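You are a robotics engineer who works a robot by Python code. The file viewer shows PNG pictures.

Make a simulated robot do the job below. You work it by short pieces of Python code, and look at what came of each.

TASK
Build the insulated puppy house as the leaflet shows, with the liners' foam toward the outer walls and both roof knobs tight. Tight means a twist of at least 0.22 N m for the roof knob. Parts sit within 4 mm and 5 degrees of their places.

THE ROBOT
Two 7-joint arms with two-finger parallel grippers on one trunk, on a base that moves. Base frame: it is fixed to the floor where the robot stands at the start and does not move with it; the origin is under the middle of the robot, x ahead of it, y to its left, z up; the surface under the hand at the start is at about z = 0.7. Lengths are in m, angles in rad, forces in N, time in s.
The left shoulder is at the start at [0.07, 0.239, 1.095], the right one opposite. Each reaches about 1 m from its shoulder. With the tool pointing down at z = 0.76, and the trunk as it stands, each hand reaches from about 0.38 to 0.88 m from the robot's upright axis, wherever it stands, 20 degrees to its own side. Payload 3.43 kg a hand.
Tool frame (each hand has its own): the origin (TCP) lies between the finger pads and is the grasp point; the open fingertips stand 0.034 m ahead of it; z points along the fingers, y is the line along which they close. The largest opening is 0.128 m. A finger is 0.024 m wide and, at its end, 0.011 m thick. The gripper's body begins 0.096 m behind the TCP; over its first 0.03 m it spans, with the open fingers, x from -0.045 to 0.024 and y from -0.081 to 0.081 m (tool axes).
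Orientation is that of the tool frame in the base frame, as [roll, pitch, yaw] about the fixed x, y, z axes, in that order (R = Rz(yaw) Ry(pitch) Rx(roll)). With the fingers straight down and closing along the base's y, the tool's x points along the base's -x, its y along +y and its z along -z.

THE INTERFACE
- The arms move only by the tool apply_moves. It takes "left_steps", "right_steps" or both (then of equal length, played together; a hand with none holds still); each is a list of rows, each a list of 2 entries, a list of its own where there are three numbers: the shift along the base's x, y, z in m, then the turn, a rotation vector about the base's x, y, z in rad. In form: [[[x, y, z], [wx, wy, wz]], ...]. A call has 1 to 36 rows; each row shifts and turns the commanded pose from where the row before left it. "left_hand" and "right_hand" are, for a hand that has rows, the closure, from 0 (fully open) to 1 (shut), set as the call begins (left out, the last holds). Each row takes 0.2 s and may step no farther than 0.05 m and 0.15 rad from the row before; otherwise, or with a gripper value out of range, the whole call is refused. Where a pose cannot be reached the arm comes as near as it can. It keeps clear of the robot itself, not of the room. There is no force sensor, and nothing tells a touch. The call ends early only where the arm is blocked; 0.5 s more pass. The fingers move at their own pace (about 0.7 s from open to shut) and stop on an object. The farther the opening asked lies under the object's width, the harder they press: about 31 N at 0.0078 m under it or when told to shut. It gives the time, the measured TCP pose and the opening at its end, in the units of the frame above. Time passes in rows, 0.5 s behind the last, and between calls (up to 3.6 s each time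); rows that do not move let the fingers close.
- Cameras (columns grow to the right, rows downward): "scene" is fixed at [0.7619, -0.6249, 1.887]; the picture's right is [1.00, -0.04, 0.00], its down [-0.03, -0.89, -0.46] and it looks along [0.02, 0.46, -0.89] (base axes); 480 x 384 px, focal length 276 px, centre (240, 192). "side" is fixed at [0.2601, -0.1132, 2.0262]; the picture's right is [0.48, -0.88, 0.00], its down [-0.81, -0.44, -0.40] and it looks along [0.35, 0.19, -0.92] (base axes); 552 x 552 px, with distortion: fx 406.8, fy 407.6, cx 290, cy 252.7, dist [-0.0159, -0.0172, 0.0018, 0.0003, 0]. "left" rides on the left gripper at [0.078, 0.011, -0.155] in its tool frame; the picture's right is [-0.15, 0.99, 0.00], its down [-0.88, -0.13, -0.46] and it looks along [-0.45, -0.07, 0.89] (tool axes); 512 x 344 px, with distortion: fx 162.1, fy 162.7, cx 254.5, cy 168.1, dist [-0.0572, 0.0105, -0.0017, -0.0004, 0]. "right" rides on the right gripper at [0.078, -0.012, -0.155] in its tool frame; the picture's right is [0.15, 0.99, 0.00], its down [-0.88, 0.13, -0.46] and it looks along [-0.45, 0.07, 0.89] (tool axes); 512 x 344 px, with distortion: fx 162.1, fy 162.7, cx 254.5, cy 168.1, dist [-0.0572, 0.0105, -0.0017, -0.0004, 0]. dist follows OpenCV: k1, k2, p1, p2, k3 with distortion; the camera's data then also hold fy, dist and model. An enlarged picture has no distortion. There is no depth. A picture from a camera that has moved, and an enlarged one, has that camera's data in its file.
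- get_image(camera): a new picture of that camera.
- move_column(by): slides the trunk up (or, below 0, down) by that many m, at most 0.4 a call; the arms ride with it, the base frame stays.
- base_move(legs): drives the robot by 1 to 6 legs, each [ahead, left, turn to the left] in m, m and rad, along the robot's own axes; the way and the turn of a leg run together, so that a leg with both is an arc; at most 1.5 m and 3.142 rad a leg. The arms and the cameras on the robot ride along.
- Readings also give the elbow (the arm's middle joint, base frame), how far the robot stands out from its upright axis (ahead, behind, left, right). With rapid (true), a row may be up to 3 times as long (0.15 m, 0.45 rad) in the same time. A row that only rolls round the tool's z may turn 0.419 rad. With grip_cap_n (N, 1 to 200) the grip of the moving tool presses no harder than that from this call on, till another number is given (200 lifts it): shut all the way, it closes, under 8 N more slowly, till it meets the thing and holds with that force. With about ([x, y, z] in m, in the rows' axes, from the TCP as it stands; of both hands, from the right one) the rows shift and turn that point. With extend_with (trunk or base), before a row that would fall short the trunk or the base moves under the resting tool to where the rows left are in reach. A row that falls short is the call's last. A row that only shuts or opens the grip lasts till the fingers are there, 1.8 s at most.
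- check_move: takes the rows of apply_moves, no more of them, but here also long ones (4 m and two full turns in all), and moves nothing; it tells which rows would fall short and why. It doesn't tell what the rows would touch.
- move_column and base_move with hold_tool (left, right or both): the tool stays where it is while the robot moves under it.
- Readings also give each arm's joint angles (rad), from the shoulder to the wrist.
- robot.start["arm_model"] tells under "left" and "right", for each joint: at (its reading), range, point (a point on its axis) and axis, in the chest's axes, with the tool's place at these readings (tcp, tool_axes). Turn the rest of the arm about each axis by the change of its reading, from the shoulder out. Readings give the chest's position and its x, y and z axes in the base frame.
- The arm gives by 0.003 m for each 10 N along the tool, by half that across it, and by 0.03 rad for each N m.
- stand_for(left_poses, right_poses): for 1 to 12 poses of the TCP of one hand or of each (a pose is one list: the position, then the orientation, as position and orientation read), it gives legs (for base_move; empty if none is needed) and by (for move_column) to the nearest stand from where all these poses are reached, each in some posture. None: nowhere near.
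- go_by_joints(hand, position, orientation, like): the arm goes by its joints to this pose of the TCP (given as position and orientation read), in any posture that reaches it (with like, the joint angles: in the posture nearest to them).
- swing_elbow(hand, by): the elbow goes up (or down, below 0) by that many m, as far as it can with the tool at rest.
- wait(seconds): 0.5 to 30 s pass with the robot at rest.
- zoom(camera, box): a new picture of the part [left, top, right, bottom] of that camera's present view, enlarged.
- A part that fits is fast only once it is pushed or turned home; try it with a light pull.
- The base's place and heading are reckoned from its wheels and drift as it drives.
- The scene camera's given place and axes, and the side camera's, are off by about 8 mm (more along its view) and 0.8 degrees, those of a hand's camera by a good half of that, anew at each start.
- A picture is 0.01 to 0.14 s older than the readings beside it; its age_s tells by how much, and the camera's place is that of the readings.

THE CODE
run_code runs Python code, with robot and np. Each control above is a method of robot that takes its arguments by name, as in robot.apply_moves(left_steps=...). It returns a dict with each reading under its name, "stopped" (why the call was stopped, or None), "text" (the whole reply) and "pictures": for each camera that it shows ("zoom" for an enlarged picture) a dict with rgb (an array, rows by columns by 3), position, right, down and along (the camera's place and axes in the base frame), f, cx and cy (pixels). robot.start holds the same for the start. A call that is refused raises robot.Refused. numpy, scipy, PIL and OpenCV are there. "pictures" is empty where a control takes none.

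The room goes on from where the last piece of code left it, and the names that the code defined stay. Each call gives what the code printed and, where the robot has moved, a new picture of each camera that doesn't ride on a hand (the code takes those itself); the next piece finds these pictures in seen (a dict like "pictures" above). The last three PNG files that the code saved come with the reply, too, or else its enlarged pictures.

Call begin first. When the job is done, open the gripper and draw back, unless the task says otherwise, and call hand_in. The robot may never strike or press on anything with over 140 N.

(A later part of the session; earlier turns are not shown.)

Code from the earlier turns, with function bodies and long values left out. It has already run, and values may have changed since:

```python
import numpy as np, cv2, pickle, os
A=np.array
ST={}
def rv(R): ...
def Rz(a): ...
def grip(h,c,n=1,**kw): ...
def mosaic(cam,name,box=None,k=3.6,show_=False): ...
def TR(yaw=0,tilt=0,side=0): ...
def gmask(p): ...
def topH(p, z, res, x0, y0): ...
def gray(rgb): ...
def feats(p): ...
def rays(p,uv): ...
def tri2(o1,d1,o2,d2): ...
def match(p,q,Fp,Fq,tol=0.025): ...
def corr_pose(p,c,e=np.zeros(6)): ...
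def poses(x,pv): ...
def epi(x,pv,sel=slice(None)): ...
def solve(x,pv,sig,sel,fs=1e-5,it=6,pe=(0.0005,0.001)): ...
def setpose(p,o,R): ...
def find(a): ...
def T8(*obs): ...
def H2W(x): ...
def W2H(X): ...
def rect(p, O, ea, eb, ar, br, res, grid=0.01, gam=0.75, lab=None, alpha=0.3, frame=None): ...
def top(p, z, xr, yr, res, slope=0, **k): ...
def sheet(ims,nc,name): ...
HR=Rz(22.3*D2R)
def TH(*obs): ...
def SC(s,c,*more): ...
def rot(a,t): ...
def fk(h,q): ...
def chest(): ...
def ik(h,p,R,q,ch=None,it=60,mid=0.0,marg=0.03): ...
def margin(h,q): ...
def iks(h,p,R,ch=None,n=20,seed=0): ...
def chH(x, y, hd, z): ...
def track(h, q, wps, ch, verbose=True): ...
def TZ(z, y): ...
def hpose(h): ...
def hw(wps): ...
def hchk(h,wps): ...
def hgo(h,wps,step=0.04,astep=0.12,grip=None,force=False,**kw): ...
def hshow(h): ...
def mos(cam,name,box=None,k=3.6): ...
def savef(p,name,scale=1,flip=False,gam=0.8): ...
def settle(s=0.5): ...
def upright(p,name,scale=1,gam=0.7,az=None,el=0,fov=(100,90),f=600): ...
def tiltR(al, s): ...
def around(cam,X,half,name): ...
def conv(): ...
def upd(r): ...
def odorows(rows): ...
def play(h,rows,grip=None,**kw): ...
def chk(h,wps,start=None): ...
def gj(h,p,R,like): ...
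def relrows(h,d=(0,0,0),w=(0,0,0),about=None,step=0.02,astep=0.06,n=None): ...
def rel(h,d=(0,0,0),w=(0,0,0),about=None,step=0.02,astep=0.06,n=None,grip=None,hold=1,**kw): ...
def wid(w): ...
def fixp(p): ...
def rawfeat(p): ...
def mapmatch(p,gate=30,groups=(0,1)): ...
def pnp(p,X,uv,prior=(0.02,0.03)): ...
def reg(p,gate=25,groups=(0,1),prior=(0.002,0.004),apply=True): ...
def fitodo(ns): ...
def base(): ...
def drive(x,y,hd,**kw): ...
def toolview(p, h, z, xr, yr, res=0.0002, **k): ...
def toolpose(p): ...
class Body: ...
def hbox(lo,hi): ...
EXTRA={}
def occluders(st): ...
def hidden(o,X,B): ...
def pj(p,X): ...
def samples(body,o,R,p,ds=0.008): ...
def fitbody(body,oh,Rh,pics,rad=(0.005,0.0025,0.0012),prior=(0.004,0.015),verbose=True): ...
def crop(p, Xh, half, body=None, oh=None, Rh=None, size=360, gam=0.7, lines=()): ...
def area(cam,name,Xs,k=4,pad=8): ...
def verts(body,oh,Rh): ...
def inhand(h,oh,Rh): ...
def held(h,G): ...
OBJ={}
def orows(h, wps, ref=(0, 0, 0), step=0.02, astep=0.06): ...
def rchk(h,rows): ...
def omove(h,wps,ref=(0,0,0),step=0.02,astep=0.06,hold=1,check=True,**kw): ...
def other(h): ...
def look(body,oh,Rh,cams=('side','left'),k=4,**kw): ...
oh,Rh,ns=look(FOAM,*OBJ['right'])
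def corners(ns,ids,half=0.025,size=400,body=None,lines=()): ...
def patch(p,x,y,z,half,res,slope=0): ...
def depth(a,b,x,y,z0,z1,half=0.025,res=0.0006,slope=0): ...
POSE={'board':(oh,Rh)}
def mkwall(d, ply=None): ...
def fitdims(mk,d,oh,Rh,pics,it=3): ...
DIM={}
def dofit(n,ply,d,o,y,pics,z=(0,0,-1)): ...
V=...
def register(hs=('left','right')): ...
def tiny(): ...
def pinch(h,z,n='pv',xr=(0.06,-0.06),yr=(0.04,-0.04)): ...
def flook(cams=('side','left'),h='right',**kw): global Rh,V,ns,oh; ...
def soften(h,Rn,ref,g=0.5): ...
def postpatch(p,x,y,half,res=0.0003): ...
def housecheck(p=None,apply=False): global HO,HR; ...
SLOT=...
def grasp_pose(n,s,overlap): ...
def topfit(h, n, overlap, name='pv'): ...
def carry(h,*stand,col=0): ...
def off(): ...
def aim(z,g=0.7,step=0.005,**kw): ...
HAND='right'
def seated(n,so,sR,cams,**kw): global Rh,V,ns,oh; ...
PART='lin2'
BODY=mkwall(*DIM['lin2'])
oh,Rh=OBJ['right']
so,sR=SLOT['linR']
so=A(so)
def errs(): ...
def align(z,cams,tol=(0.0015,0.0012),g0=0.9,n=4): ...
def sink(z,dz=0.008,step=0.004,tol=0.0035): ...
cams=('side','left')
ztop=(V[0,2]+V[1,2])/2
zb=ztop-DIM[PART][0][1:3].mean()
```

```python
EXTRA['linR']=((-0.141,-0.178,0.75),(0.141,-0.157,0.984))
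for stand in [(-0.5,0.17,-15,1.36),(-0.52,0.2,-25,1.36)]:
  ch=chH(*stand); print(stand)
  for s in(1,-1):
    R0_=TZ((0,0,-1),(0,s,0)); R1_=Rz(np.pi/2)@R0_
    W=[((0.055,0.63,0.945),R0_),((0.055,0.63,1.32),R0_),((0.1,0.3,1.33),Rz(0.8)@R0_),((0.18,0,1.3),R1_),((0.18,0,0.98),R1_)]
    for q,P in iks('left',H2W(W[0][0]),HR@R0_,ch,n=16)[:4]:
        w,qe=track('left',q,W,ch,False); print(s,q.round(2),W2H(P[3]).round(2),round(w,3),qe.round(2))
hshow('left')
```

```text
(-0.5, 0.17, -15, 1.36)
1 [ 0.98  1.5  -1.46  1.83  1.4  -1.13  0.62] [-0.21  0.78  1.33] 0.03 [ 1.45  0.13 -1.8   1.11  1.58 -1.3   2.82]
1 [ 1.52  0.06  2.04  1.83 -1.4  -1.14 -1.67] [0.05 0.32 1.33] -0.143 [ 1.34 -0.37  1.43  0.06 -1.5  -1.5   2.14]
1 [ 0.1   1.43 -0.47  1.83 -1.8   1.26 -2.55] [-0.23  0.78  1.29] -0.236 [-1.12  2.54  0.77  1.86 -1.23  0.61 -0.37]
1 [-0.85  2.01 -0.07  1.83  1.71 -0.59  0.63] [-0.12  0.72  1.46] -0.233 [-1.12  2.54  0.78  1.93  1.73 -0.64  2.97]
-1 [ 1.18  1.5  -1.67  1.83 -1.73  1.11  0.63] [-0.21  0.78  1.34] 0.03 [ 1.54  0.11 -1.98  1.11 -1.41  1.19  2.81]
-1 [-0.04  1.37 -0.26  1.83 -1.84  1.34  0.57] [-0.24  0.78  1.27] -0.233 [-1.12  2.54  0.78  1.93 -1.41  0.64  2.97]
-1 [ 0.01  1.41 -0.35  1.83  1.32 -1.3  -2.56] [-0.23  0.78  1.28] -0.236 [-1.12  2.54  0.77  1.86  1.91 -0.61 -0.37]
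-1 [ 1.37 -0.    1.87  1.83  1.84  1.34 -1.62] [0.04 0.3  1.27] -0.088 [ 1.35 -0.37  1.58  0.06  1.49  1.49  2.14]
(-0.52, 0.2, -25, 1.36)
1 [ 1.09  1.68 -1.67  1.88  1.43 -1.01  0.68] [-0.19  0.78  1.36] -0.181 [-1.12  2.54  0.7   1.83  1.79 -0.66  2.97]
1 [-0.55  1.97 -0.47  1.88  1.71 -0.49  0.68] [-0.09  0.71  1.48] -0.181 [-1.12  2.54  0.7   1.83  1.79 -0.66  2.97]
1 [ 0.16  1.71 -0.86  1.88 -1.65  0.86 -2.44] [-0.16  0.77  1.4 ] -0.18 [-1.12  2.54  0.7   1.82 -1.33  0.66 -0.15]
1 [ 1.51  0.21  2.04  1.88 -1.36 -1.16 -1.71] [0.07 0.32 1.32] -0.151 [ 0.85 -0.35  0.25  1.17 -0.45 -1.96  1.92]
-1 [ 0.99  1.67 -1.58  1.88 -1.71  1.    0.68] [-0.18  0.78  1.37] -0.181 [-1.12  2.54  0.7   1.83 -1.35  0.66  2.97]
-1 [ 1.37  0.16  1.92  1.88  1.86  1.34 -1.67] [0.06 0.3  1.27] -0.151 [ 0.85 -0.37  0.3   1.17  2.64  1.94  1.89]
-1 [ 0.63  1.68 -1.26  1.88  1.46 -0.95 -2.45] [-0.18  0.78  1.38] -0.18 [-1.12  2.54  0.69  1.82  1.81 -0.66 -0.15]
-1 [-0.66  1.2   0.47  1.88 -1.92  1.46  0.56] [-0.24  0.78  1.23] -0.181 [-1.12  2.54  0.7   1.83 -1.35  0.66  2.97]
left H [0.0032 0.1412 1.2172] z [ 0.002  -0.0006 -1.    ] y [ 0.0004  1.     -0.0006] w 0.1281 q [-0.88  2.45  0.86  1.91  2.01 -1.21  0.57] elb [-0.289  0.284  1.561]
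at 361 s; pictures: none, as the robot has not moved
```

```python
ch=chH(-0.5,0.15,-12,1.36); R0_=TZ((0,0,-1),(0,-1,0)); R1_=Rz(np.pi/2)@R0_
W=[((0.055,0.63,1.2),R0_),((0.055,0.63,0.945),R0_),((0.055,0.63,1.32),R0_),((0.1,0.3,1.33),Rz(0.8)@R0_),((0.18,0,1.3),R1_),((0.18,0,0.98),R1_),((0.1,0.2,1.2),Rz(0.8)@R0_),((0.058,0.264,1.2),R0_),((0.058,0.264,0.99),R0_),((0.058,0.264,1.35),R0_),((-0.179,0,1.35),R1_),((-0.179,0,1.02),R1_),((-0.179,0,1.2),R1_),((-0.18,0.44,1.2),R1_),((-0.18,0.44,0.97),R1_),((-0.18,0.44,1.35),R1_),((0,0.189,1.35),Rz(np.pi/2)@R1_),((0,0.189,1.03),Rz(np.pi/2)@R1_)]
track('left',[1.6,1.3,-1.7,1.83,1.4,-1.3,-2.5],W,ch)
print(iks('left',H2W((-0.05,0.25,1.27)),HR@TZ((0,0,-1),(0.6,-1,0)),n=20))
```

```text
[0.055 0.63  1.2  ] e 0.0000 [ 1.76  1.53 -1.57  1.86  1.64 -1.76 -2.59] elb [-0.24  0.78  1.37]
   [0.055 0.63  0.945] e 0.0000 [ 1.2   1.45 -1.66  1.77  1.43 -1.13 -2.57] elb [-0.22  0.77  1.33]
   [0.055 0.63  1.32 ] e 0.0000 [ 2.33  1.43 -1.89  1.75  1.76 -1.98 -2.59] elb [-0.22  0.76  1.42]
   [0.1  0.3  1.33] e 0.0000 [ 2.1   0.82 -1.76  1.81  1.97 -1.68 -1.15] elb [-0.05  0.6   1.52]
   [ 0.18 -0.    1.3 ] e 0.0000 [ 1.91  0.1  -1.71  1.06  1.92 -1.64 -0.41] elb [0.02 0.29 1.5 ]
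   [ 0.18 -0.    0.98] e 0.0000 [ 1.41  0.11 -1.71  1.1   1.5  -1.36 -0.35] elb [0.04 0.3  1.29]
   [0.1 0.2 1.2] e 0.0000 [ 1.77  0.66 -1.64  1.86  1.74 -1.57 -0.94] elb [0.01 0.53 1.43]
   [0.058 0.264 1.2  ] e 0.0000 [ 1.8   0.83 -1.66  2.05  1.75 -1.57 -1.71] elb [-0.02  0.59  1.43]
   [0.058 0.264 0.99 ] e 0.0000 [ 1.42  0.8  -1.76  2.01  1.35 -1.34 -1.69] elb [-0.01  0.58  1.31]
   [0.058 0.264 1.35 ] e 0.0000 [ 2.07  0.78 -1.62  1.89  2.01 -1.73 -1.79] elb [-0.04  0.58  1.52]
   [-0.179  0.     1.35 ] e 0.0000 [ 2.21  0.1  -1.53  1.99  2.2  -1.41  0.49] elb [-0.04  0.31  1.62]
   [-0.179  0.     1.02 ] e 0.0000 [ 1.59 -0.01 -1.91  2.13  1.41 -1.27  0.8 ] elb [0.03 0.25 1.36]
   [-0.179  0.     1.2  ] e 0.0000 [ 1.87  0.04 -1.6   2.15  1.82 -1.39  0.72] elb [0.02 0.27 1.49]
   [-0.18  0.44  1.2 ] e 0.0855 [ 2.31  1.48 -2.01  2.48  2.   -1.71 -0.33] elb [-0.24  0.77  1.4 ]
   [-0.18  0.44  0.97] e 0.0845 [ 1.58  1.36 -2.32  2.48  1.05 -1.12 -0.15] elb [-0.19  0.75  1.34]
   [-0.18  0.44  1.35] e 0.0830 [ 2.43  1.34 -1.56  2.48  2.42 -1.89 -0.06] elb [-0.21  0.75  1.46]
   [-0.     0.189  1.35 ] e 0.0000 [ 2.17  0.62 -1.71  1.99  2.11 -1.58  1.54] elb [-0.04  0.52  1.57]
   [-0.     0.189  1.03 ] e 0.0000 [ 1.55  0.63 -1.84  2.14  1.41 -1.34  1.74] elb [0.02 0.52 1.35]
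[(array([ 2.0406,  1.0139, -1.8124,  1.819 , -1.2944,  1.6663,  0.9459]), array([[ 0.2419, -0.1873,  1.3569],
       [ 0.1887, -0.1327,  1.357 ],
       [ 0.156 , -0.0123,  1.3878],
       [ 0.1111,  0.2758,  1.465 ],
       [ 0.218 ,  0.3055,  1.4841],
       [ 0.4458,  0.3017,  1.506 ],
       [ 0.4457,  0.3017,  1.451 ]])), (array([ 1.9267,  1.0239, -1.6531,  1.8194,  1.8063, -1.7393, -2.1764]), array([[ 0.2419, -0.1873,  1.3569],
       [ 0.1887, -0.1327,  1.357 ],
       [ 0.157 , -0.0104,  1.3803],
       [ 0.1142,  0.2817,  1.442 ],
       [ 0.2202,  0.3097,  1.4676],
       [ 0.4457,  0.3018,  1.506 ],
       [ 0.4457,  0.3017,  1.451 ]])), (array([-0.6587,  2.308 ,  0.6408,  1.8186, -1.0479,  1.3002,  0.7915]), array([[ 0.2419, -0.1873,  1.3569],
       [ 0.1887, -0.1328,  1.3568],
       [ 0.1602, -0.0277,  1.4253],
       [ 0.1241,  0.2285,  1.5802],
       [ 0.2273,  0.2714,  1.5671],
       [ 0.4458,  0.3017,  1.506 ],
       [ 0.4457,  0.3017,  1.451 ]])), (array([ 2.3699, -0.3387,  2.303 ,  1.819 ,  0.86  ,  1.1086, -0.861 ]), array([[ 0.2419, -0.1873,  1.3569],
       [ 0.1887, -0.1328,  1.357 ],
       [ 0.2792, -0.1044,  1.4439],
       [ 0.4893, -0.0069,  1.637 ],
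       [ 0.4903,  0.1019,  1.608 ],
       [ 0.4457,  0.3018,  1.506 ],
       [ 0.4457,  0.3017,  1.451 ]]))]
at 361 s; pictures: none, as the robot has not moved
```

```python
hgo('left',[((-0.02,0.22,1.31),TR(0,0))]); hgo('right',[((0.05,-0.3,1.28),TZ((0,0,-1),(1,0,0)))],grip=0)
drive(-0.5,0.15,-12); hshow('left'); hshow('right')
R0_=TZ((0,0,-1),(0,-1,0))
gj('left',(0.0,0.45,1.30),R0_,[2.0,1.2,-1.7,1.85,1.8,-1.75,-2.2])
hgo('right',[((0.05,-0.3,1.22),TR(0,0))]); hshow('right')
PART='lin3'; HAND='left'; gp,gR=grasp_pose('lin3',1,0.036); print(gp,gR[:,1])
hgo('left',[(gp+A([0,0,0.22]),gR)],grip=wid(0.042)); settle(); register()
hgo('left',[(gp+A([0,0,0.07]),gR)],step=0.02); hgo('left',[(gp,gR)],step=0.012); settle(); hshow('left'); topfit('left','lin3',0.036)
sheet([toolview('pv','left',0.034,(0.03,-0.03),(0.04,-0.04),0.00016)],1,'a')
```

```text
base [ -0.5     0.149 -12.03 ] None
left H [0.1285 0.3527 1.3116] z [ 0.0002 -0.0033 -1.    ] y [ 0.5601  0.8284 -0.0026] w 0.1281 q [-0.73  2.33  0.87  1.78  2.09 -1.44  0.35] elb [-0.098  0.606  1.575]
right H [-0.1011 -0.1222  1.2789] z [-0.0035  0.0048 -1.    ] y [ 0.8277 -0.5611 -0.0056] w 0.128 q [ 2.06  0.77 -1.68  2.22 -1.15  1.54  0.25] elb [-0.25  -0.432  1.509]
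left H [0.0004 0.4507 1.3003] z [-0.002  -0.0006 -1.    ] y [-0.002  -1.      0.0006] w 0.1281 q [ 2.02  1.28 -1.54  2.17  1.95 -1.87 -1.98] elb [-0.163  0.73   1.43 ]
right H [ 0.0491 -0.2969  1.2213] z [-0.001   0.0006 -1.    ] y [0.0004 1.     0.0006] w 0.128 q [ 1.75  0.86 -1.58  1.66 -1.44  1.69 -2.54] elb [-0.255 -0.46   1.415]
[0.0554 0.6306 0.9433] [ 0.0068 -1.      0.0007]
reg le88 n 170 inl [(0, 97, 154), (1, 0, 16)] d mm [-4.   7.7  0. ] mrad [1.  0.4 9.8] sd [0.6 0.3 0.2 0.4 1.  0.5]
reg le88 n 143 inl [(0, 97, 141), (1, 0, 2)] d mm [ 0.  0. -0.] mrad [-0.  0.  0.] sd [0.6 0.3 0.2 0.4 1.  0.5]
reg ri89 n 730 inl [(0, 393, 552), (1, 48, 178)] d mm [4.  7.1 0.9] mrad [ 0.  -0.4 10.5] sd [0.1 0.1 0.1 0.1 0.1 0.1]
reg ri89 n 538 inl [(0, 400, 480), (1, 48, 58)] d mm [-0.  0.  0.] mrad [-0.  0. -0.] sd [0.1 0.1 0.1 0.1 0.1 0.1]
odo [ 0.0017 -0.0017 -0.0104] res [[-0.7  0.4 -0.  -0.5 -0.5 -0.4]
 [ 0.7 -0.4 -1.3 -0.1  0.2 -0.8]]
base [ -0.5     0.151 -11.496]
left H [0.0564 0.6321 0.944 ] z [-0.004  -0.0016 -1.    ] y [ 0.0034 -1.      0.0016] w 0.0419 q [ 1.34  1.45 -1.81  1.78  1.43 -1.12 -2.56] elb [-0.22   0.766  1.335]
at 390 s; pictures: scene, side, b.png, a.png
```

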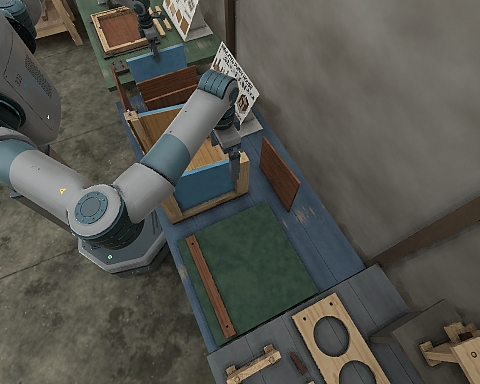

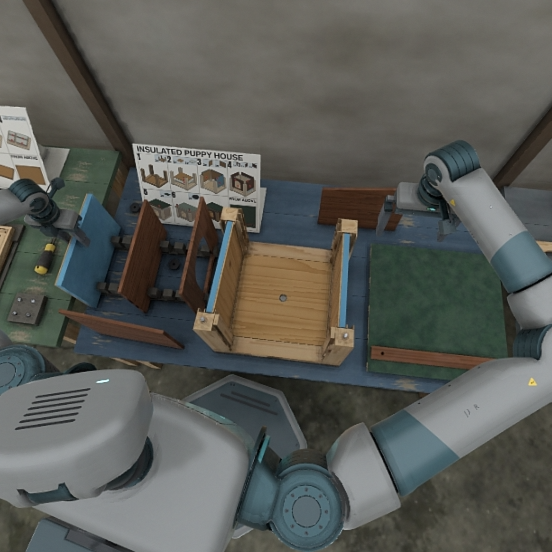

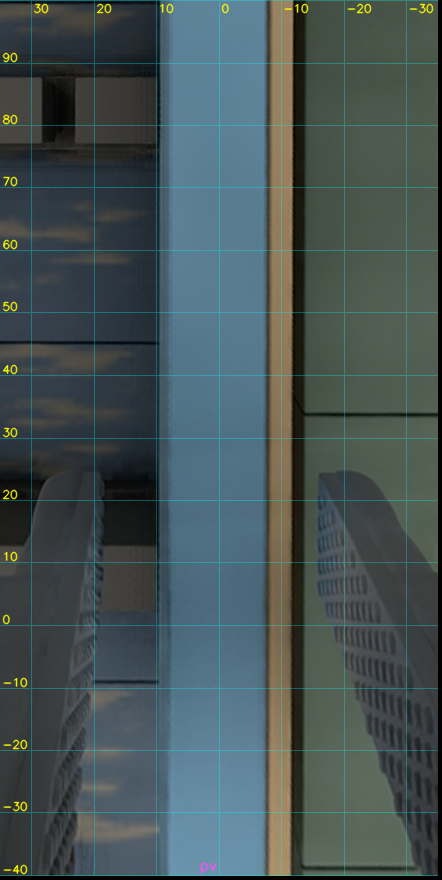

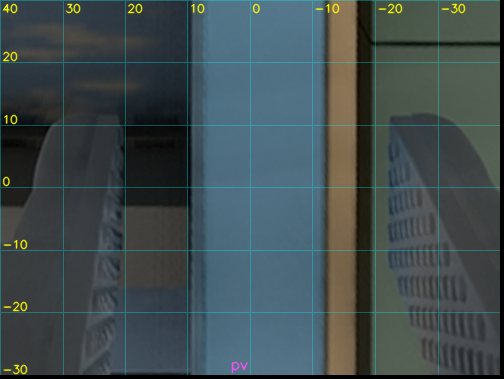

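```python
rel('left',(0,0.0009,0)); grip('left',1.0,n=6,grip_cap_n=200); hshow('left'); OBJ['left']=POSE['lin3']; BODY=mkwall(*DIM['lin3']); del EXTRA['lin3']
oh,Rh=OBJ['left']; omove('left',[(oh+A([0,0,0.05]),None)],step=0.008); 
so,sR=SLOT['linB']; so=A(so)
omove('left',[(oh+A([0,0,0.2]),None),((0.055,0.56,1.03),None),((0.07,0.42,1.075),None),((0.12,0.2,1.075),Rz(0.9)@Rh),((so[0],0,1.06),sR),((so[0],0,1.01),sR)],step=0.025,astep=0.1)
cams=('side','right'); flook(cams,h='left'); off(); corners(ns,(2,3,6,7),body=BODY,size=260); savef(ns[1],'a',0.6,True)
```

```text
left H [0.056  0.6327 0.9442] z [-0.004  -0.0016 -1.    ] y [ 0.0034 -1.      0.0016] w 0.0194 q [ 1.34  1.45 -1.81  1.78  1.44 -1.12 -2.57] elb [-0.22   0.766  1.335]
lag mm [-0.1 -1.9 -1.2] mrad [-0.  2.  1.] w 0.0194 q [ 1.4   1.49 -1.74  1.83  1.47 -1.25 -2.58] elb [-0.23  0.77  1.34]
lag mm [ 0.5  1.3 -0.6] mrad [ 9.7  4.5 -1. ] w 0.0194 q [ 1.81  0.15 -1.65  1.27  1.8  -1.6  -0.26] elb [0.03 0.32 1.46]
reg ri91 n 180 inl [(0, 116, 136), (1, 37, 44)] d mm [ 0.2 -1.9  0.8] mrad [-0.2  0.   2.1] sd [0.1 0.1 0.1 0.1 0.1 0.1]
fit [('si90', 173, 173, 0.12), ('ri91', 46, 46, 0.15)] d mm [-2.   4.  -2.2] mrad [ 8.9  2.5 -1.3] sd [0.2 0.3 0.4 1.5 1.  1.2]
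[[0.1659, -0.1487, 1.2382], [0.1663, 0.1526, 1.2416], [0.1657, 0.1547, 1.0091], [0.1653, -0.1467, 1.0065]]
ends (along,across,z) mm [[4.0, -2.2, 1006.5], [4.0, -1.8, 1009.2]] tilt mrad [ 8.9  2.5 -1.3]
at 404 s; pictures: scene, side, t.png, b.png, a.png
```

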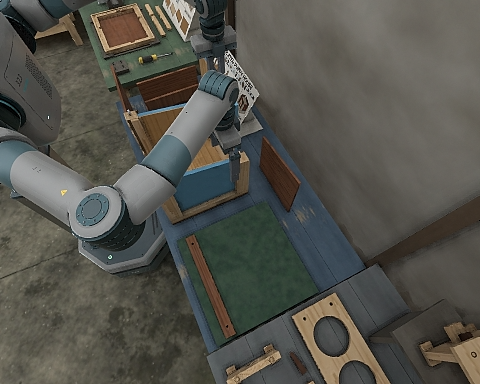

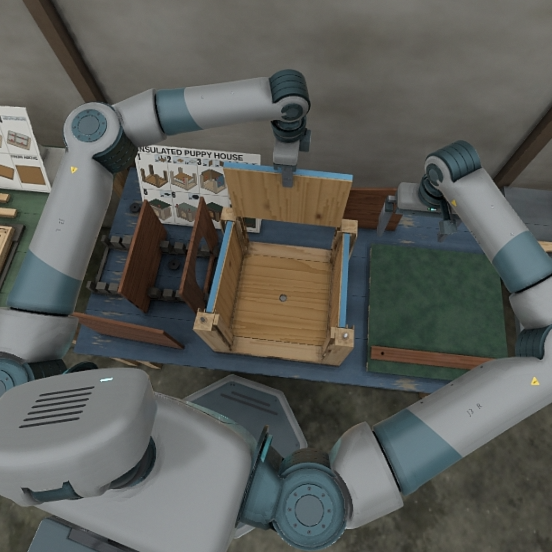

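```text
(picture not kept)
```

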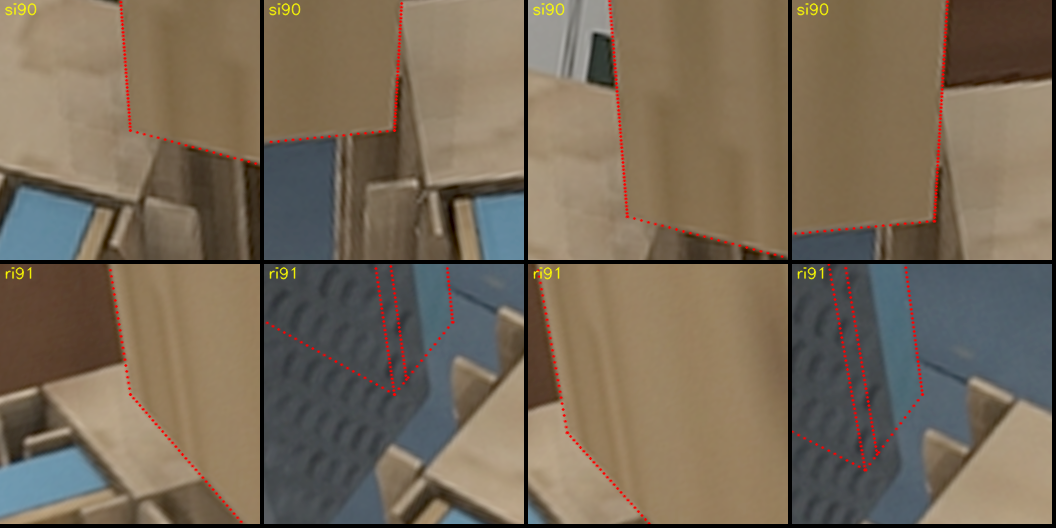

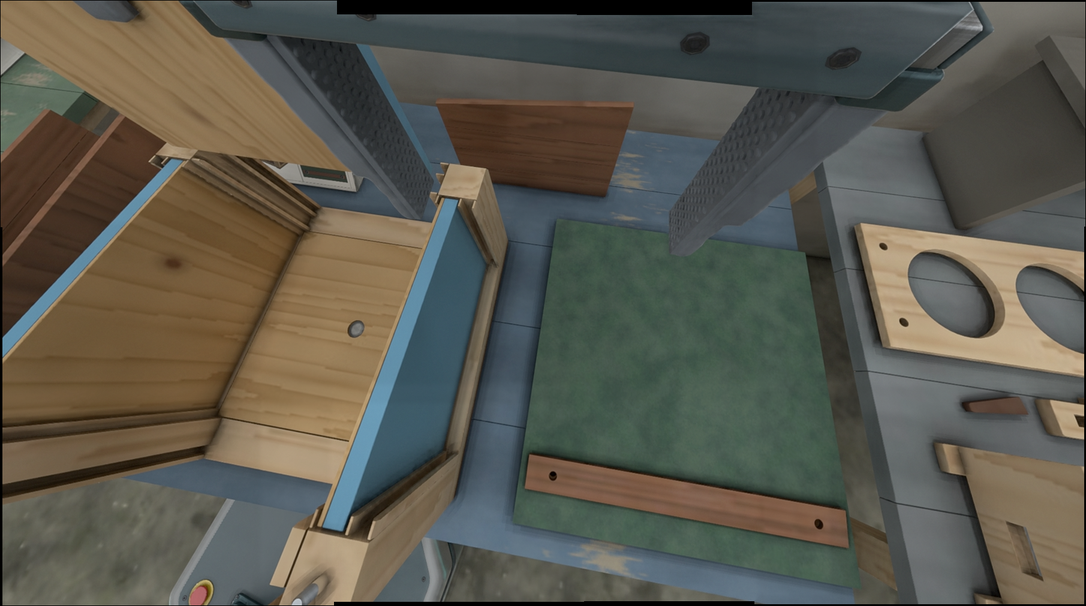

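```python
hgo('right',[((0.17,-0.30,1.2),TR(0,8))]); settle()
align(0.994,cams); corners(ns,(2,3,6,7),body=BODY,size=260)
sink(0.955); flook(cams,h='left'); off()
```

```text
lag mm [-0.4 -0.1  0.9] mrad [-4.  -0.7  7.9] w 0.0194 q [ 1.79  0.16 -1.65  1.28  1.79 -1.58 -0.25] elb [0.04 0.32 1.45]
reg ri93 n 155 inl [(0, 116, 136), (1, 15, 19)] d mm [-0.8 -1.1  0.6] mrad [0.7 0.1 1.1] sd [0.3 0.2 0.1 0.3 0.5 0.2]
fit [('si92', 173, 173, 0.11), ('ri93', 157, 154, 0.13)] d mm [ 0.5 -0.8  2.3] mrad [-3.4  0.   7.5] sd [0.1 0.2 0.3 1.3 0.6 0.7]
[[0.169, -0.1504, 1.2284], [0.1667, 0.1509, 1.2284], [0.1667, 0.1504, 0.9959], [0.1689, -0.151, 0.9967]]
ends (along,across,z) mm [[-0.4, 1.4, 996.7], [-0.4, -0.9, 995.9]] tilt mrad [-2.5  0.3  7.4]
lag mm [ 1.   0.5 -0.1] mrad [-0.5  0.2 -6.6] w 0.0194 q [ 1.78  0.16 -1.65  1.28  1.78 -1.58 -0.26] elb [0.03 0.32 1.45]
reg ri95 n 220 inl [(0, 162, 203), (1, 14, 17)] d mm [-0.8 -1.1  0.4] mrad [0.7 0.  1.3] sd [0.3 0.2 0.1 0.2 0.5 0.2]
fit [('si94', 173, 173, 0.12), ('ri95', 159, 158, 0.14)] d mm [ 0.5  0.2 -0.6] mrad [-1.   1.1 -4.6] sd [0.1 0.2 0.3 1.2 0.6 0.7]
[[0.1681, -0.1502, 1.2247], [0.1686, 0.1512, 1.2248], [0.1684, 0.1507, 0.9924], [0.1679, -0.1507, 0.993]]
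ends (along,across,z) mm [[0.0, 0.3, 993.0], [0.0, 0.8, 992.4]] tilt mrad [-2.   1.2 -1.7]
z lags [1.1, -0.0, -0.1, -0.3, -1.7] last [-0.7 -0.9 -1.7] [-1.  1.  2.]
reg ri97 n 465 inl [(0, 369, 446), (1, 15, 19)] d mm [-0.9 -1.1  0.5] mrad [ 0.6 -0.   1.3] sd [0.3 0.2 0.1 0.2 0.5 0.1]
fit [('si96', 163, 162, 0.13), ('ri97', 160, 157, 0.15)] d mm [-0.4 -0.6 -0.5] mrad [-0.   0.1  0.5] sd [0.1 0.2 0.3 1.4 0.7 0.7]
[[0.1679, -0.1508, 1.1866], [0.1682, 0.1506, 1.1867], [0.1679, 0.1501, 0.9542], [0.1676, -0.1513, 0.9548]]
ends (along,across,z) mm [[-0.6, 0.0, 954.8], [-0.6, 0.4, 954.2]] tilt mrad [-2.   1.3 -1.1]
at 412 s; pictures: scene, side, b.png, t.png
```

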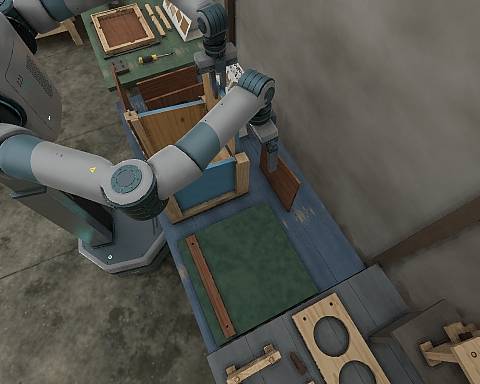

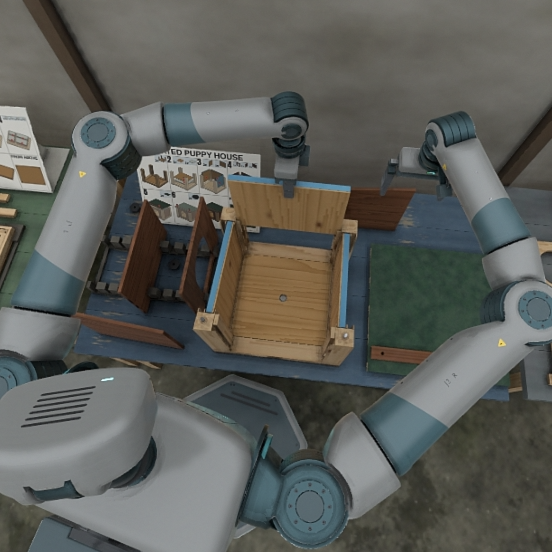

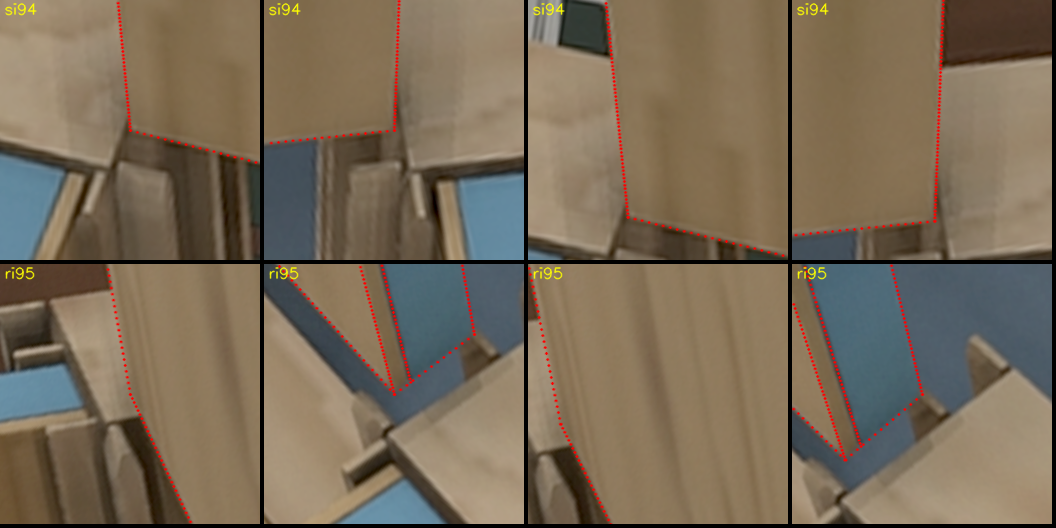

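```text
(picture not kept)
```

```python
sink(0.86,dz=0.015,step=0.005); flook(cams,h='left'); off()
if errs()[1]>0.0008 or errs()[0]>0.0012: aim(0.857,g=0.5)
sink(0.775,dz=0.015,step=0.005); flook(cams,h='left'); off(); hshow('left')
zb=(V[0,2]+V[1,2])/2-DIM[PART][0][1:3].mean(); print(zb); OBJ['left']=(A([*oh[:2],zb]),Rh)
sink(0.7472,dz=0.008,step=0.003); grip('left',wid(0.04),n=3); rel('left',(0,0,0.06),step=0.015)
hgo('left',[((0.12,0.2,1.2),Rz(0.8)@R0_)]); settle()
b=seated('lin3',so,sR,('side','right')); housecheck(); savef(ns[1],'a',0.6,True)
```

```text
z lags [0.6, 1.2, 1.2, 0.6, 1.6, 1.8, 1.5] last [-0.2  0.5  1.5] [0. 0. 0.]
reg ri99 n 634 inl [(0, 511, 609), (1, 14, 25)] d mm [-0.8 -0.9  0.6] mrad [0.5 0.  1.2] sd [0.2 0.2 0.1 0.2 0.4 0.1]
fit [('si98', 141, 141, 0.1), ('ri99', 132, 131, 0.12)] d mm [-0.1  0.4  0.7] mrad [-1.7  0.3 -0.4] sd [0.2 0.4 0.3 1.9 1.  0.8]
[[0.1677, -0.15, 1.0929], [0.1682, 0.1513, 1.0926], [0.1678, 0.1505, 0.8601], [0.1674, -0.1509, 0.8612]]
ends (along,across,z) mm [[-0.2, -0.2, 861.2], [-0.2, 0.3, 860.1]] tilt mrad [-3.7  1.6 -1.5]
z lags [-1.6, -1.3, -0.3, -1.4, -1.4, -1.4] last [-0.4 -0.  -1.4] [-2.  0. -2.]
reg ri101 n 520 inl [(0, 427, 504), (1, 13, 16)] d mm [-0.8 -0.8  0.6] mrad [0.4 0.1 1.2] sd [0.3 0.1 0.1 0.2 0.5 0.1]
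fit [('si100', 120, 119, 0.08), ('ri101', 91, 89, 0.21)] d mm [ 0.  -0.3 -0.7] mrad [ 0.5 -0.7 -0.3] sd [0.5 1.  0.6 4.1 1.6 1.9]
[[0.1675, -0.1505, 1.0065], [0.1681, 0.1509, 1.0062], [0.1679, 0.1501, 0.7738], [0.1673, -0.1512, 0.7748]]
ends (along,across,z) mm [[-0.5, -0.2, 774.8], [-0.5, 0.3, 773.8]] tilt mrad [-3.2  0.9 -1.8]
left H [ 0.1582 -0.0001  1.0038] z [-0.0016 -0.009  -1.    ] y [ 1.     -0.0055 -0.0016] w 0.0194 q [ 1.48  0.14 -1.78  1.25  1.55 -1.32 -0.25] elb [0.04  0.314 1.322]
0.774290181082061
z lags [1.0, -0.9, 0.3, 2.3] last [-0.  -0.5  2.3] [ 4. -0.  4.]
reg ri103 n 876 inl [(0, 687, 838), (1, 32, 38)] d mm [ 0.5 -1.2  0.3] mrad [-1.5  0.6  0.1] sd [0.2 0.1 0.1 0.1 0.3 0.1]
fit [('si102', 105, 105, 0.06), ('ri103', 102, 102, 0.11)] d mm [ 0.4 -0.   0.3] mrad [-1.   0.1 -1. ] sd [1.6 2.8 0.5 4.4 5.2 1.6]
lin3 top corner err (along,across,up) mm [0.2 0.3 0.4]
lin3 top corner err (along,across,up) mm [0.2 0.6 0.1]
posts dx,dy mm,ncc [[0.03, -0.08, 0.92], [0.08, -0.04, 0.94], [-0.04, -0.05, 0.95], [0.01, 0.01, 0.88]]
at 435 s; pictures: scene, side, t.png, a.png
```

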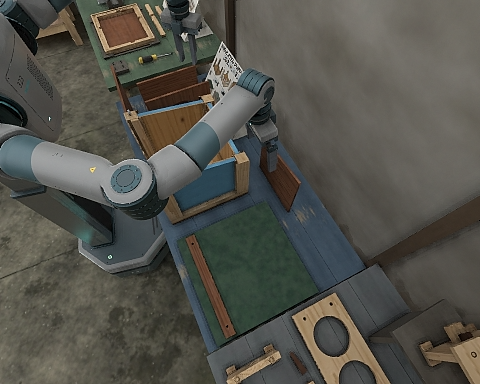

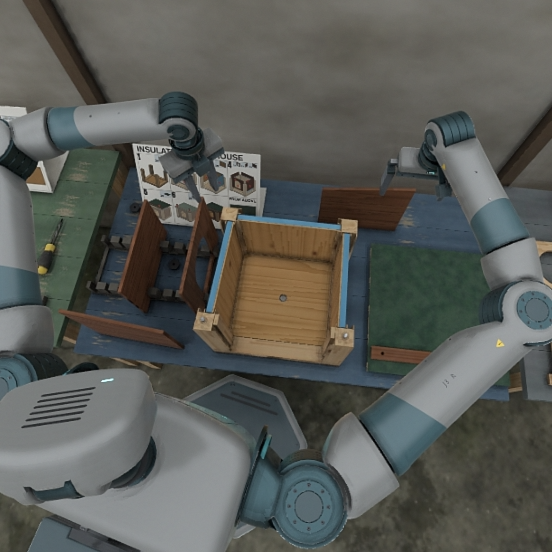

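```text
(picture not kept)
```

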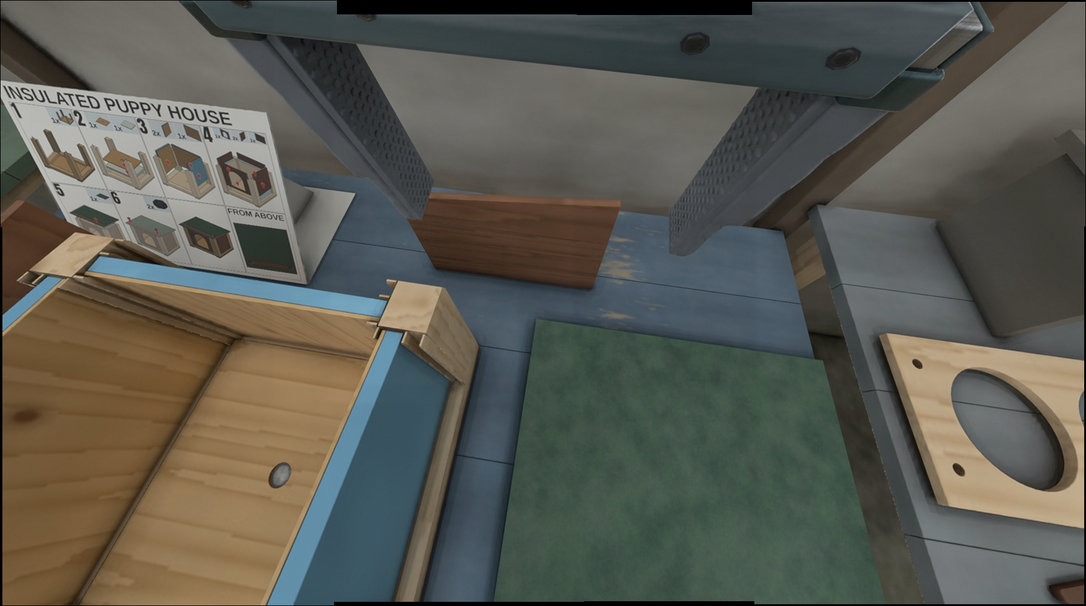

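```python
EXTRA['linB']=((0.147,-0.151,0.75),(0.168,0.151,0.979))
SLOT.update(wB=((0.17915,0,0.7475),TZ((0,0,-1),(1,0,0))),wF=((-0.17915,0,0.7475),TZ((0,0,-1),(1,0,0))),wL=((0,0.18915,0.7475),TZ((0,0,-1),(0,1,0))),wR=((0,-0.18915,0.7475),TZ((0,0,-1),(0,1,0))))
for n in('back','door','w1','w2'): DIM[n][0][3]=0.0098
PART='back'; HAND='left'; OV=0.013; gp,gR=grasp_pose('back',1,OV); print(gp,gR[:,1])
hgo('left',[(gp+A([0,0,0.2]),gR)],grip=wid(0.032))
hgo('left',[(gp+A([0,0,0.05]),gR)],step=0.02); hgo('left',[(gp,gR)],step=0.012); settle(); hshow('left'); topfit('left','back',OV)
```

```text
[0.0565 0.4517 0.964 ] [ 0.0069 -1.      0.    ]
left H [0.0564 0.4507 0.9626] z [ 0.003  -0.0036 -1.    ] y [ 0.0013 -1.      0.0036] w 0.0325 q [ 1.33  1.2  -1.74  2.02  1.31 -1.26 -2.07] elb [-0.13   0.718  1.312]
at 442 s; pictures: scene, side, b.png
```

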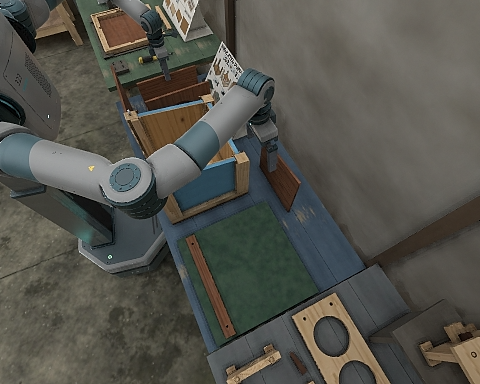

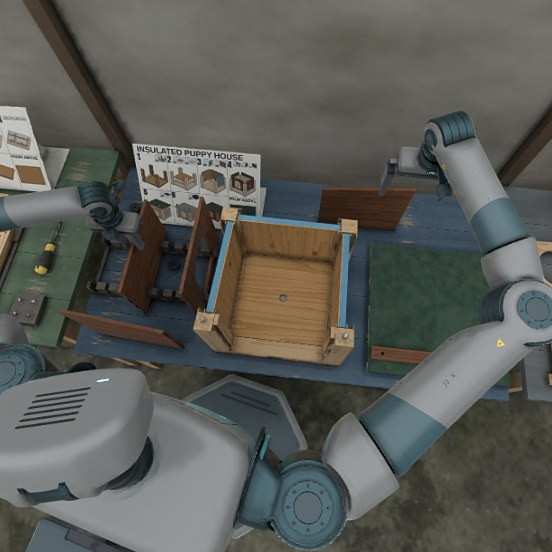

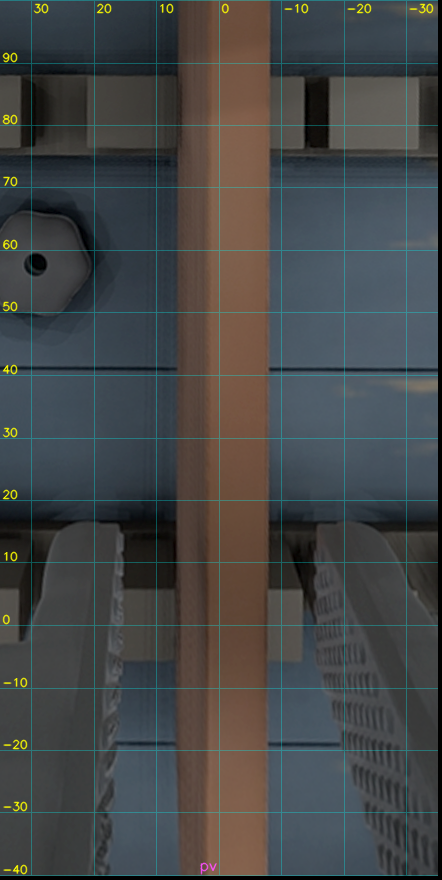

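```python
rel('left',(0,0.002,0)); grip('left',1.0,n=6,grip_cap_n=200); hshow('left'); OBJ['left']=POSE['back']; BODY=mkwall(*DIM['back']); del EXTRA['back']
oh,Rh=OBJ['left']; omove('left',[(oh+A([0,0,0.05]),None)],step=0.008); topfit('left','back',OV); oh,Rh,ns=look(BODY,*OBJ['left'],cams=('side',)); print(oh); g=inhand('left',oh,Rh); print(g[0],rv(g[1]))
```

```text
left H [0.0558 0.4524 0.9643] z [ 0.003  -0.0036 -1.    ] y [ 0.0013 -1.      0.0036] w 0.0095 q [ 1.33  1.21 -1.73  2.02  1.31 -1.26 -2.07] elb [-0.133  0.714  1.314]
lag mm [ 0.9  0.7 -0.5] mrad [-0.  2. -0.] w 0.0095 q [ 1.4   1.24 -1.68  2.07  1.38 -1.36 -2.08] elb [-0.14  0.72  1.33]
fit [('si104', 170, 170, 0.15)] d mm [ 1.2  0.  -0.9] mrad [ 2.   0.2 -2.1] sd [0.4 0.8 1.6 1.5 1.8 1.5]
[0.0577 0.4518 0.7621]
[0.0007 0.0004 0.2517] [ 0.0056 -0.001  -0.0035]
at 446 s; pictures: scene, side, b.png
```

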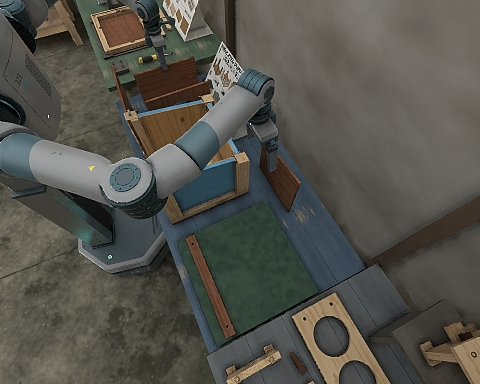

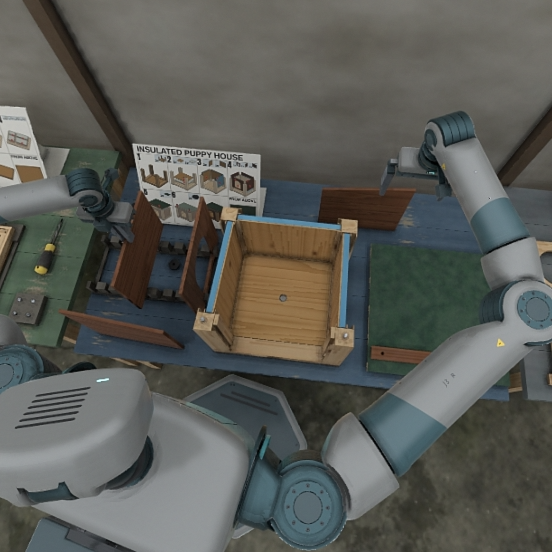

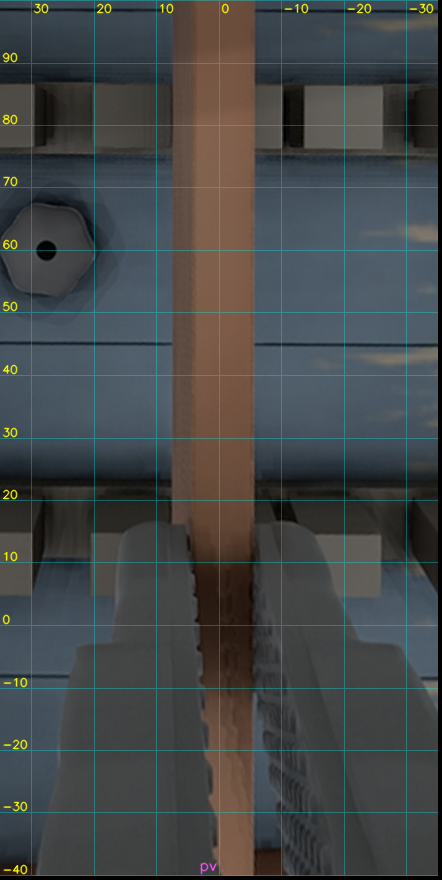

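```python
oh,Rh=OBJ['left']; so,sR=SLOT['wB']; so=A(so)
omove('left',[(oh+A([0,0,0.03]),None),((0.056,0.452,1.03),None),((0.075,0.38,1.075),None),((0.13,0.2,1.075),Rz(0.9)@Rh),((so[0],0,1.05),sR),((so[0],0,1.005),sR)],step=0.018,astep=0.07)
cams=('side','right'); flook(cams,h='left'); off()
align(0.989,cams); corners(ns,(2,3,6,7),body=BODY,size=260)
```

```text
lag mm [-0.2  0.6  0.1] mrad [-2.9  0.  -1.9] w 0.0095 q [ 1.88  0.13 -1.74  1.18  1.89 -1.57 -0.35] elb [0.02 0.31 1.49]
reg ri106 n 103 inl [(0, 60, 74), (1, 26, 29)] d mm [-1.5 -1.3 -0.7] mrad [ 0.1 -0.8 -0.3] sd [0.2 0.3 0.2 0.4 0.5 0.3]
fit [('si105', 155, 154, 0.21), ('ri106', 124, 121, 0.2)] d mm [-1.6  0.6 -0.2] mrad [-3.7 -2.4 -6.2] sd [0.1 0.2 0.3 1.3 0.7 0.7]
[[0.181, -0.1491, 1.2354], [0.1828, 0.152, 1.2343], [0.1834, 0.1512, 1.0043], [0.1815, -0.15, 1.0054]]
ends (along,across,z) mm [[0.6, -2.5, 1005.4], [0.6, -0.6, 1004.3]] tilt mrad [-3.7 -2.4 -6.2]
lag mm [ 0.1 -1.2 -0.1] mrad [8.7 5.  2.4] w 0.0095 q [ 1.85  0.11 -1.74  1.16  1.88 -1.56 -0.35] elb [0.03 0.3  1.48]
reg ri108 n 97 inl [(0, 63, 77), (1, 19, 20)] d mm [-1.5 -1.3 -0.7] mrad [-0.  -0.8 -0.3] sd [0.3 0.3 0.2 0.4 0.5 0.3]
fit [('si107', 154, 154, 0.16), ('ri108', 133, 129, 0.18)] d mm [-1.3  1.2 -0.5] mrad [8.7 4.3 2.9] sd [0.1 0.2 0.3 1.2 0.7 0.7]
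[[0.1838, -0.1512, 1.2172], [0.1831, 0.15, 1.2198], [0.1822, 0.1519, 0.9897], [0.1829, -0.1493, 0.9872]]
ends (along,across,z) mm [[1.3, -1.2, 987.2], [1.3, -1.8, 989.7]] tilt mrad [8.3 4.1 2.2]
lag mm [-0.   0.7 -0.9] mrad [-6.  -0.6  1.3] w 0.0095 q [ 1.85  0.12 -1.74  1.18  1.88 -1.55 -0.35] elb [0.03 0.31 1.47]
reg ri110 n 106 inl [(0, 61, 74), (1, 29, 32)] d mm [-1.4 -0.9 -0.8] mrad [-0.3 -0.8 -0.6] sd [0.2 0.2 0.1 0.4 0.5 0.2]
fit [('si109', 153, 152, 0.16), ('ri110', 132, 129, 0.18)] d mm [ 0.4 -0.3  0.2] mrad [-6.9 -1.1  1.6] sd [0.1 0.2 0.3 1.2 0.7 0.7]
[[0.1844, -0.1495, 1.2191], [0.1836, 0.1516, 1.2181], [0.1835, 0.1508, 0.988], [0.1843, -0.1504, 0.9891]]
ends (along,across,z) mm [[0.2, 0.2, 989.1], [0.2, -0.5, 988.0]] tilt mrad [-3.6  0.5  2.5]
at 460 s; pictures: scene, side, t.png, b.png
```

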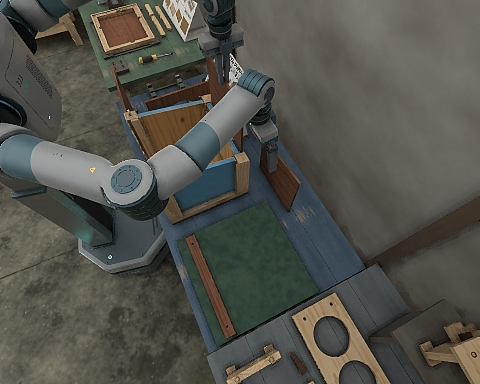

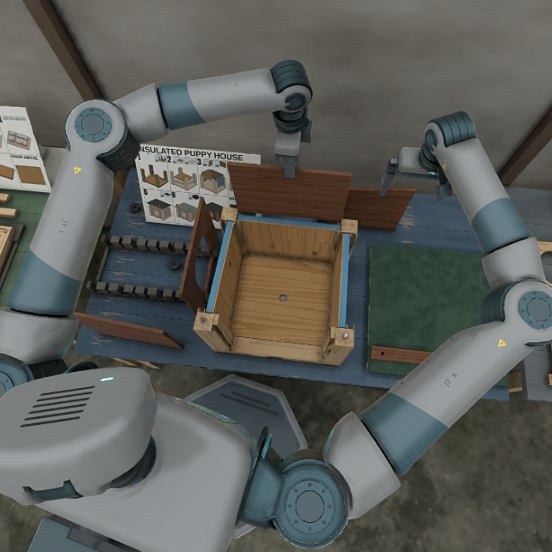

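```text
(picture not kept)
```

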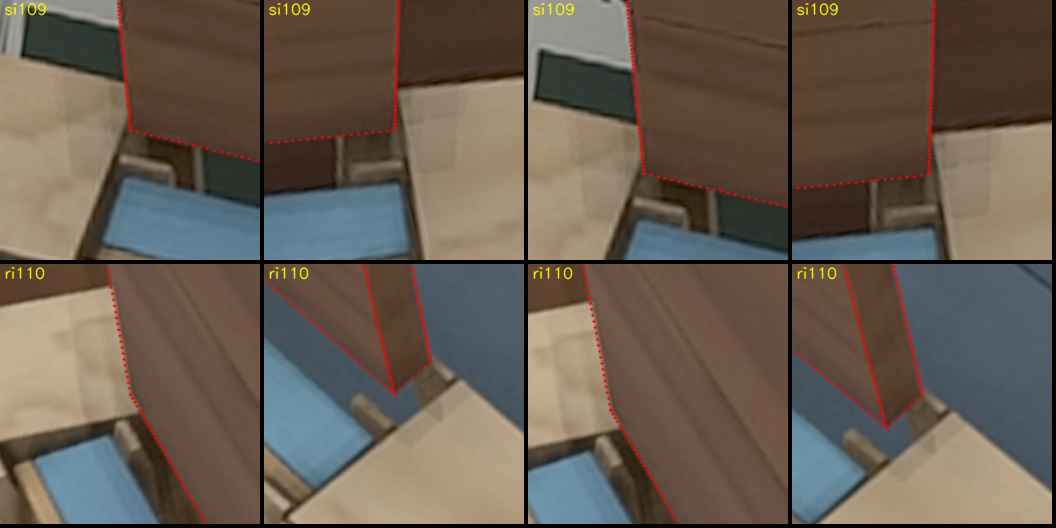

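```python
sink(0.955,dz=0.007); flook(cams,h='left'); off()
sink(0.86,dz=0.015,step=0.005); flook(cams,h='left'); off()
if errs()[1]>0.0008 or errs()[0]>0.0012: aim(0.857,g=0.5)
sink(0.785,dz=0.015,step=0.005); flook(cams,h='left'); off(); hshow('left')
zb=(V[0,2]+V[1,2])/2-DIM[PART][0][1:3].mean(); print(zb, 'tip',hpose('left')[0][2]-0.034)
```

```text
z lags [-0.2, -0.8, -0.7, -1.3, 1.1] last [0.6 0.4 1.1] [ 0.  0. -2.]
reg ri112 n 303 inl [(0, 239, 276), (1, 25, 27)] d mm [-1.5 -1.2 -0.6] mrad [-0.1 -0.6 -0.3] sd [0.2 0.1 0.1 0.2 0.4 0.1]
fit [('si111', 103, 103, 0.16), ('ri112', 95, 94, 0.2)] d mm [-0.3 -0.4  0.5] mrad [-0.1  1.2 -1.1] sd [0.2 0.3 0.5 2.2 1.6 0.9]
[[0.1842, -0.1499, 1.186], [0.1838, 0.1513, 1.185], [0.1833, 0.1504, 0.9549], [0.1838, -0.1508, 0.956]]
ends (along,across,z) mm [[-0.2, -0.3, 956.0], [-0.2, -0.7, 954.9]] tilt mrad [-3.7  1.8  1.4]
z lags [-1.5, -1.7, -1.8, -1.1, -1.7, -0.9, -0.9] last [ 1.2  0.2 -0.9] [1. 1. 2.]
reg ri114 n 507 inl [(0, 404, 476), (1, 27, 31)] d mm [-1.7 -1.2 -0.6] mrad [-0.  -0.9 -0.5] sd [0.2 0.1 0.1 0.2 0.4 0.1]
fit [('si113', 79, 78, 0.14), ('ri114', 75, 74, 0.24)] d mm [ 0.5  0.2 -0.5] mrad [-1.7  2.6 -1.4] sd [0.6 0.6 0.5 3.1 3.5 0.9]
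[[0.1851, -0.1493, 1.0903], [0.1851, 0.1519, 1.0888], [0.1841, 0.1507, 0.8587], [0.1841, -0.1505, 0.8603]]
ends (along,across,z) mm [[0.1, 0.1, 860.4], [0.1, 0.1, 858.7]] tilt mrad [-5.4  4.4  0. ]
z lags [-0.3, -0.6, 0.5, 0.1, 0.8] last [-0.9 -1.1  0.8] [-3. -2. -1.]
reg ri116 n 353 inl [(0, 291, 328), (1, 23, 25)] d mm [-1.6 -1.4 -0.6] mrad [ 0.3 -1.  -0.4] sd [0.2 0.2 0.1 0.2 0.4 0.1]
fit [('si115', 61, 61, 0.14), ('ri116', 44, 44, 0.21)] d mm [-0.8 -0.1  0.5] mrad [0.1 0.2 1.6] sd [2.2 1.4 1.  6.4 9.6 3.1]
[[0.1846, -0.1494, 1.0163], [0.1841, 0.1518, 1.0148], [0.1831, 0.1505, 0.7847], [0.1836, -0.1506, 0.7863]]
ends (along,across,z) mm [[-0.1, -0.5, 786.3], [-0.1, -1.0, 784.7]] tilt mrad [-5.4  4.6  1.6]
left H [ 0.1807 -0.0012  1.0364] z [ 0.0004 -0.003  -1.    ] y [ 1.     -0.0004  0.0004] w 0.0095 q [ 1.59  0.12 -1.86  1.2   1.69 -1.31 -0.31] elb [0.041 0.301 1.36 ]
0.7855404593875703 tip 1.0024
at 477 s; pictures: scene, side, t.png
```

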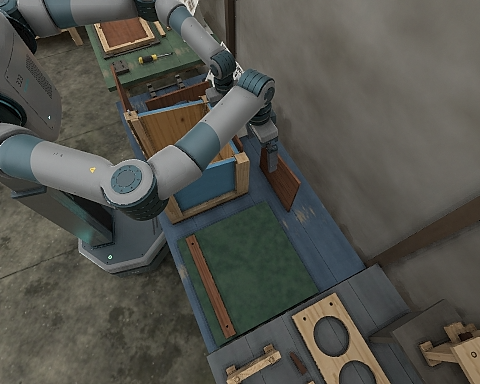

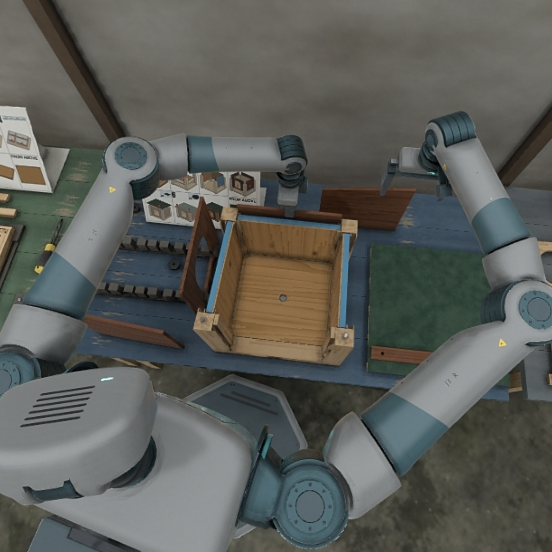

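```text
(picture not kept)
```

```python
sink(OBJ['left'][0][2]-0.0205,dz=0.007,step=0.003); print('tip',hpose('left')[0][2]-0.034)
def ease(h,caps=(8,5,4,3,2.5,2,1.6,1.3,1)):
    for c in caps:
        grip(h,1.0,n=2,grip_cap_n=c); w=ST[h+'_grip_width']; print(c,w,end='; ')
        if w<0.007: break
    print()
ease('left'); grip('left',wid(0.025),n=2,grip_cap_n=200); rel('left',(0,0,0.04),step=0.015)
hgo('left',[((0.12,0.2,1.2),Rz(0.8)@R0_)]); settle()
b=seated('back',so,sR,('side','right')); housecheck(); savef(ns[1],'a',0.6,True)
```

```text
z lags [-1.1, -0.9, -1.2] last [ 0.7  0.3 -1.2] [ 0.  2. -0.]
tip 0.9806999999999999
8 0.0097; 5 0.0097; 4 0.0097; 3 0.0098; 2.5 0.0098; 2 0.0098; 1.6 0.0098; 1.3 0.0098; 1 0.0098; 
reg ri118 n 850 inl [(0, 660, 822), (1, 25, 28)] d mm [-0.3 -0.3 -0.4] mrad [ 0.2 -0.4  1.7] sd [0.2 0.1 0.1 0.2 0.3 0.1]
fit [('si117', 70, 70, 0.31), ('ri118', 68, 68, 0.14)] d mm [-0.4 -0.   0.5] mrad [0.5 0.2 1. ] sd [1.6 2.8 0.7 4.9 5.3 2.1]
back top corner err (along,across,up) mm [-0.1 -0.2  0.4]
back top corner err (along,across,up) mm [-0.1 -0.5  0.6]
posts dx,dy mm,ncc [[0.03, -0.08, 0.92], [0.09, -0.04, 0.94], [-0.03, -0.04, 0.95], [0.01, 0.01, 0.88]]
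at 489 s; pictures: scene, side, t.png, a.png
```

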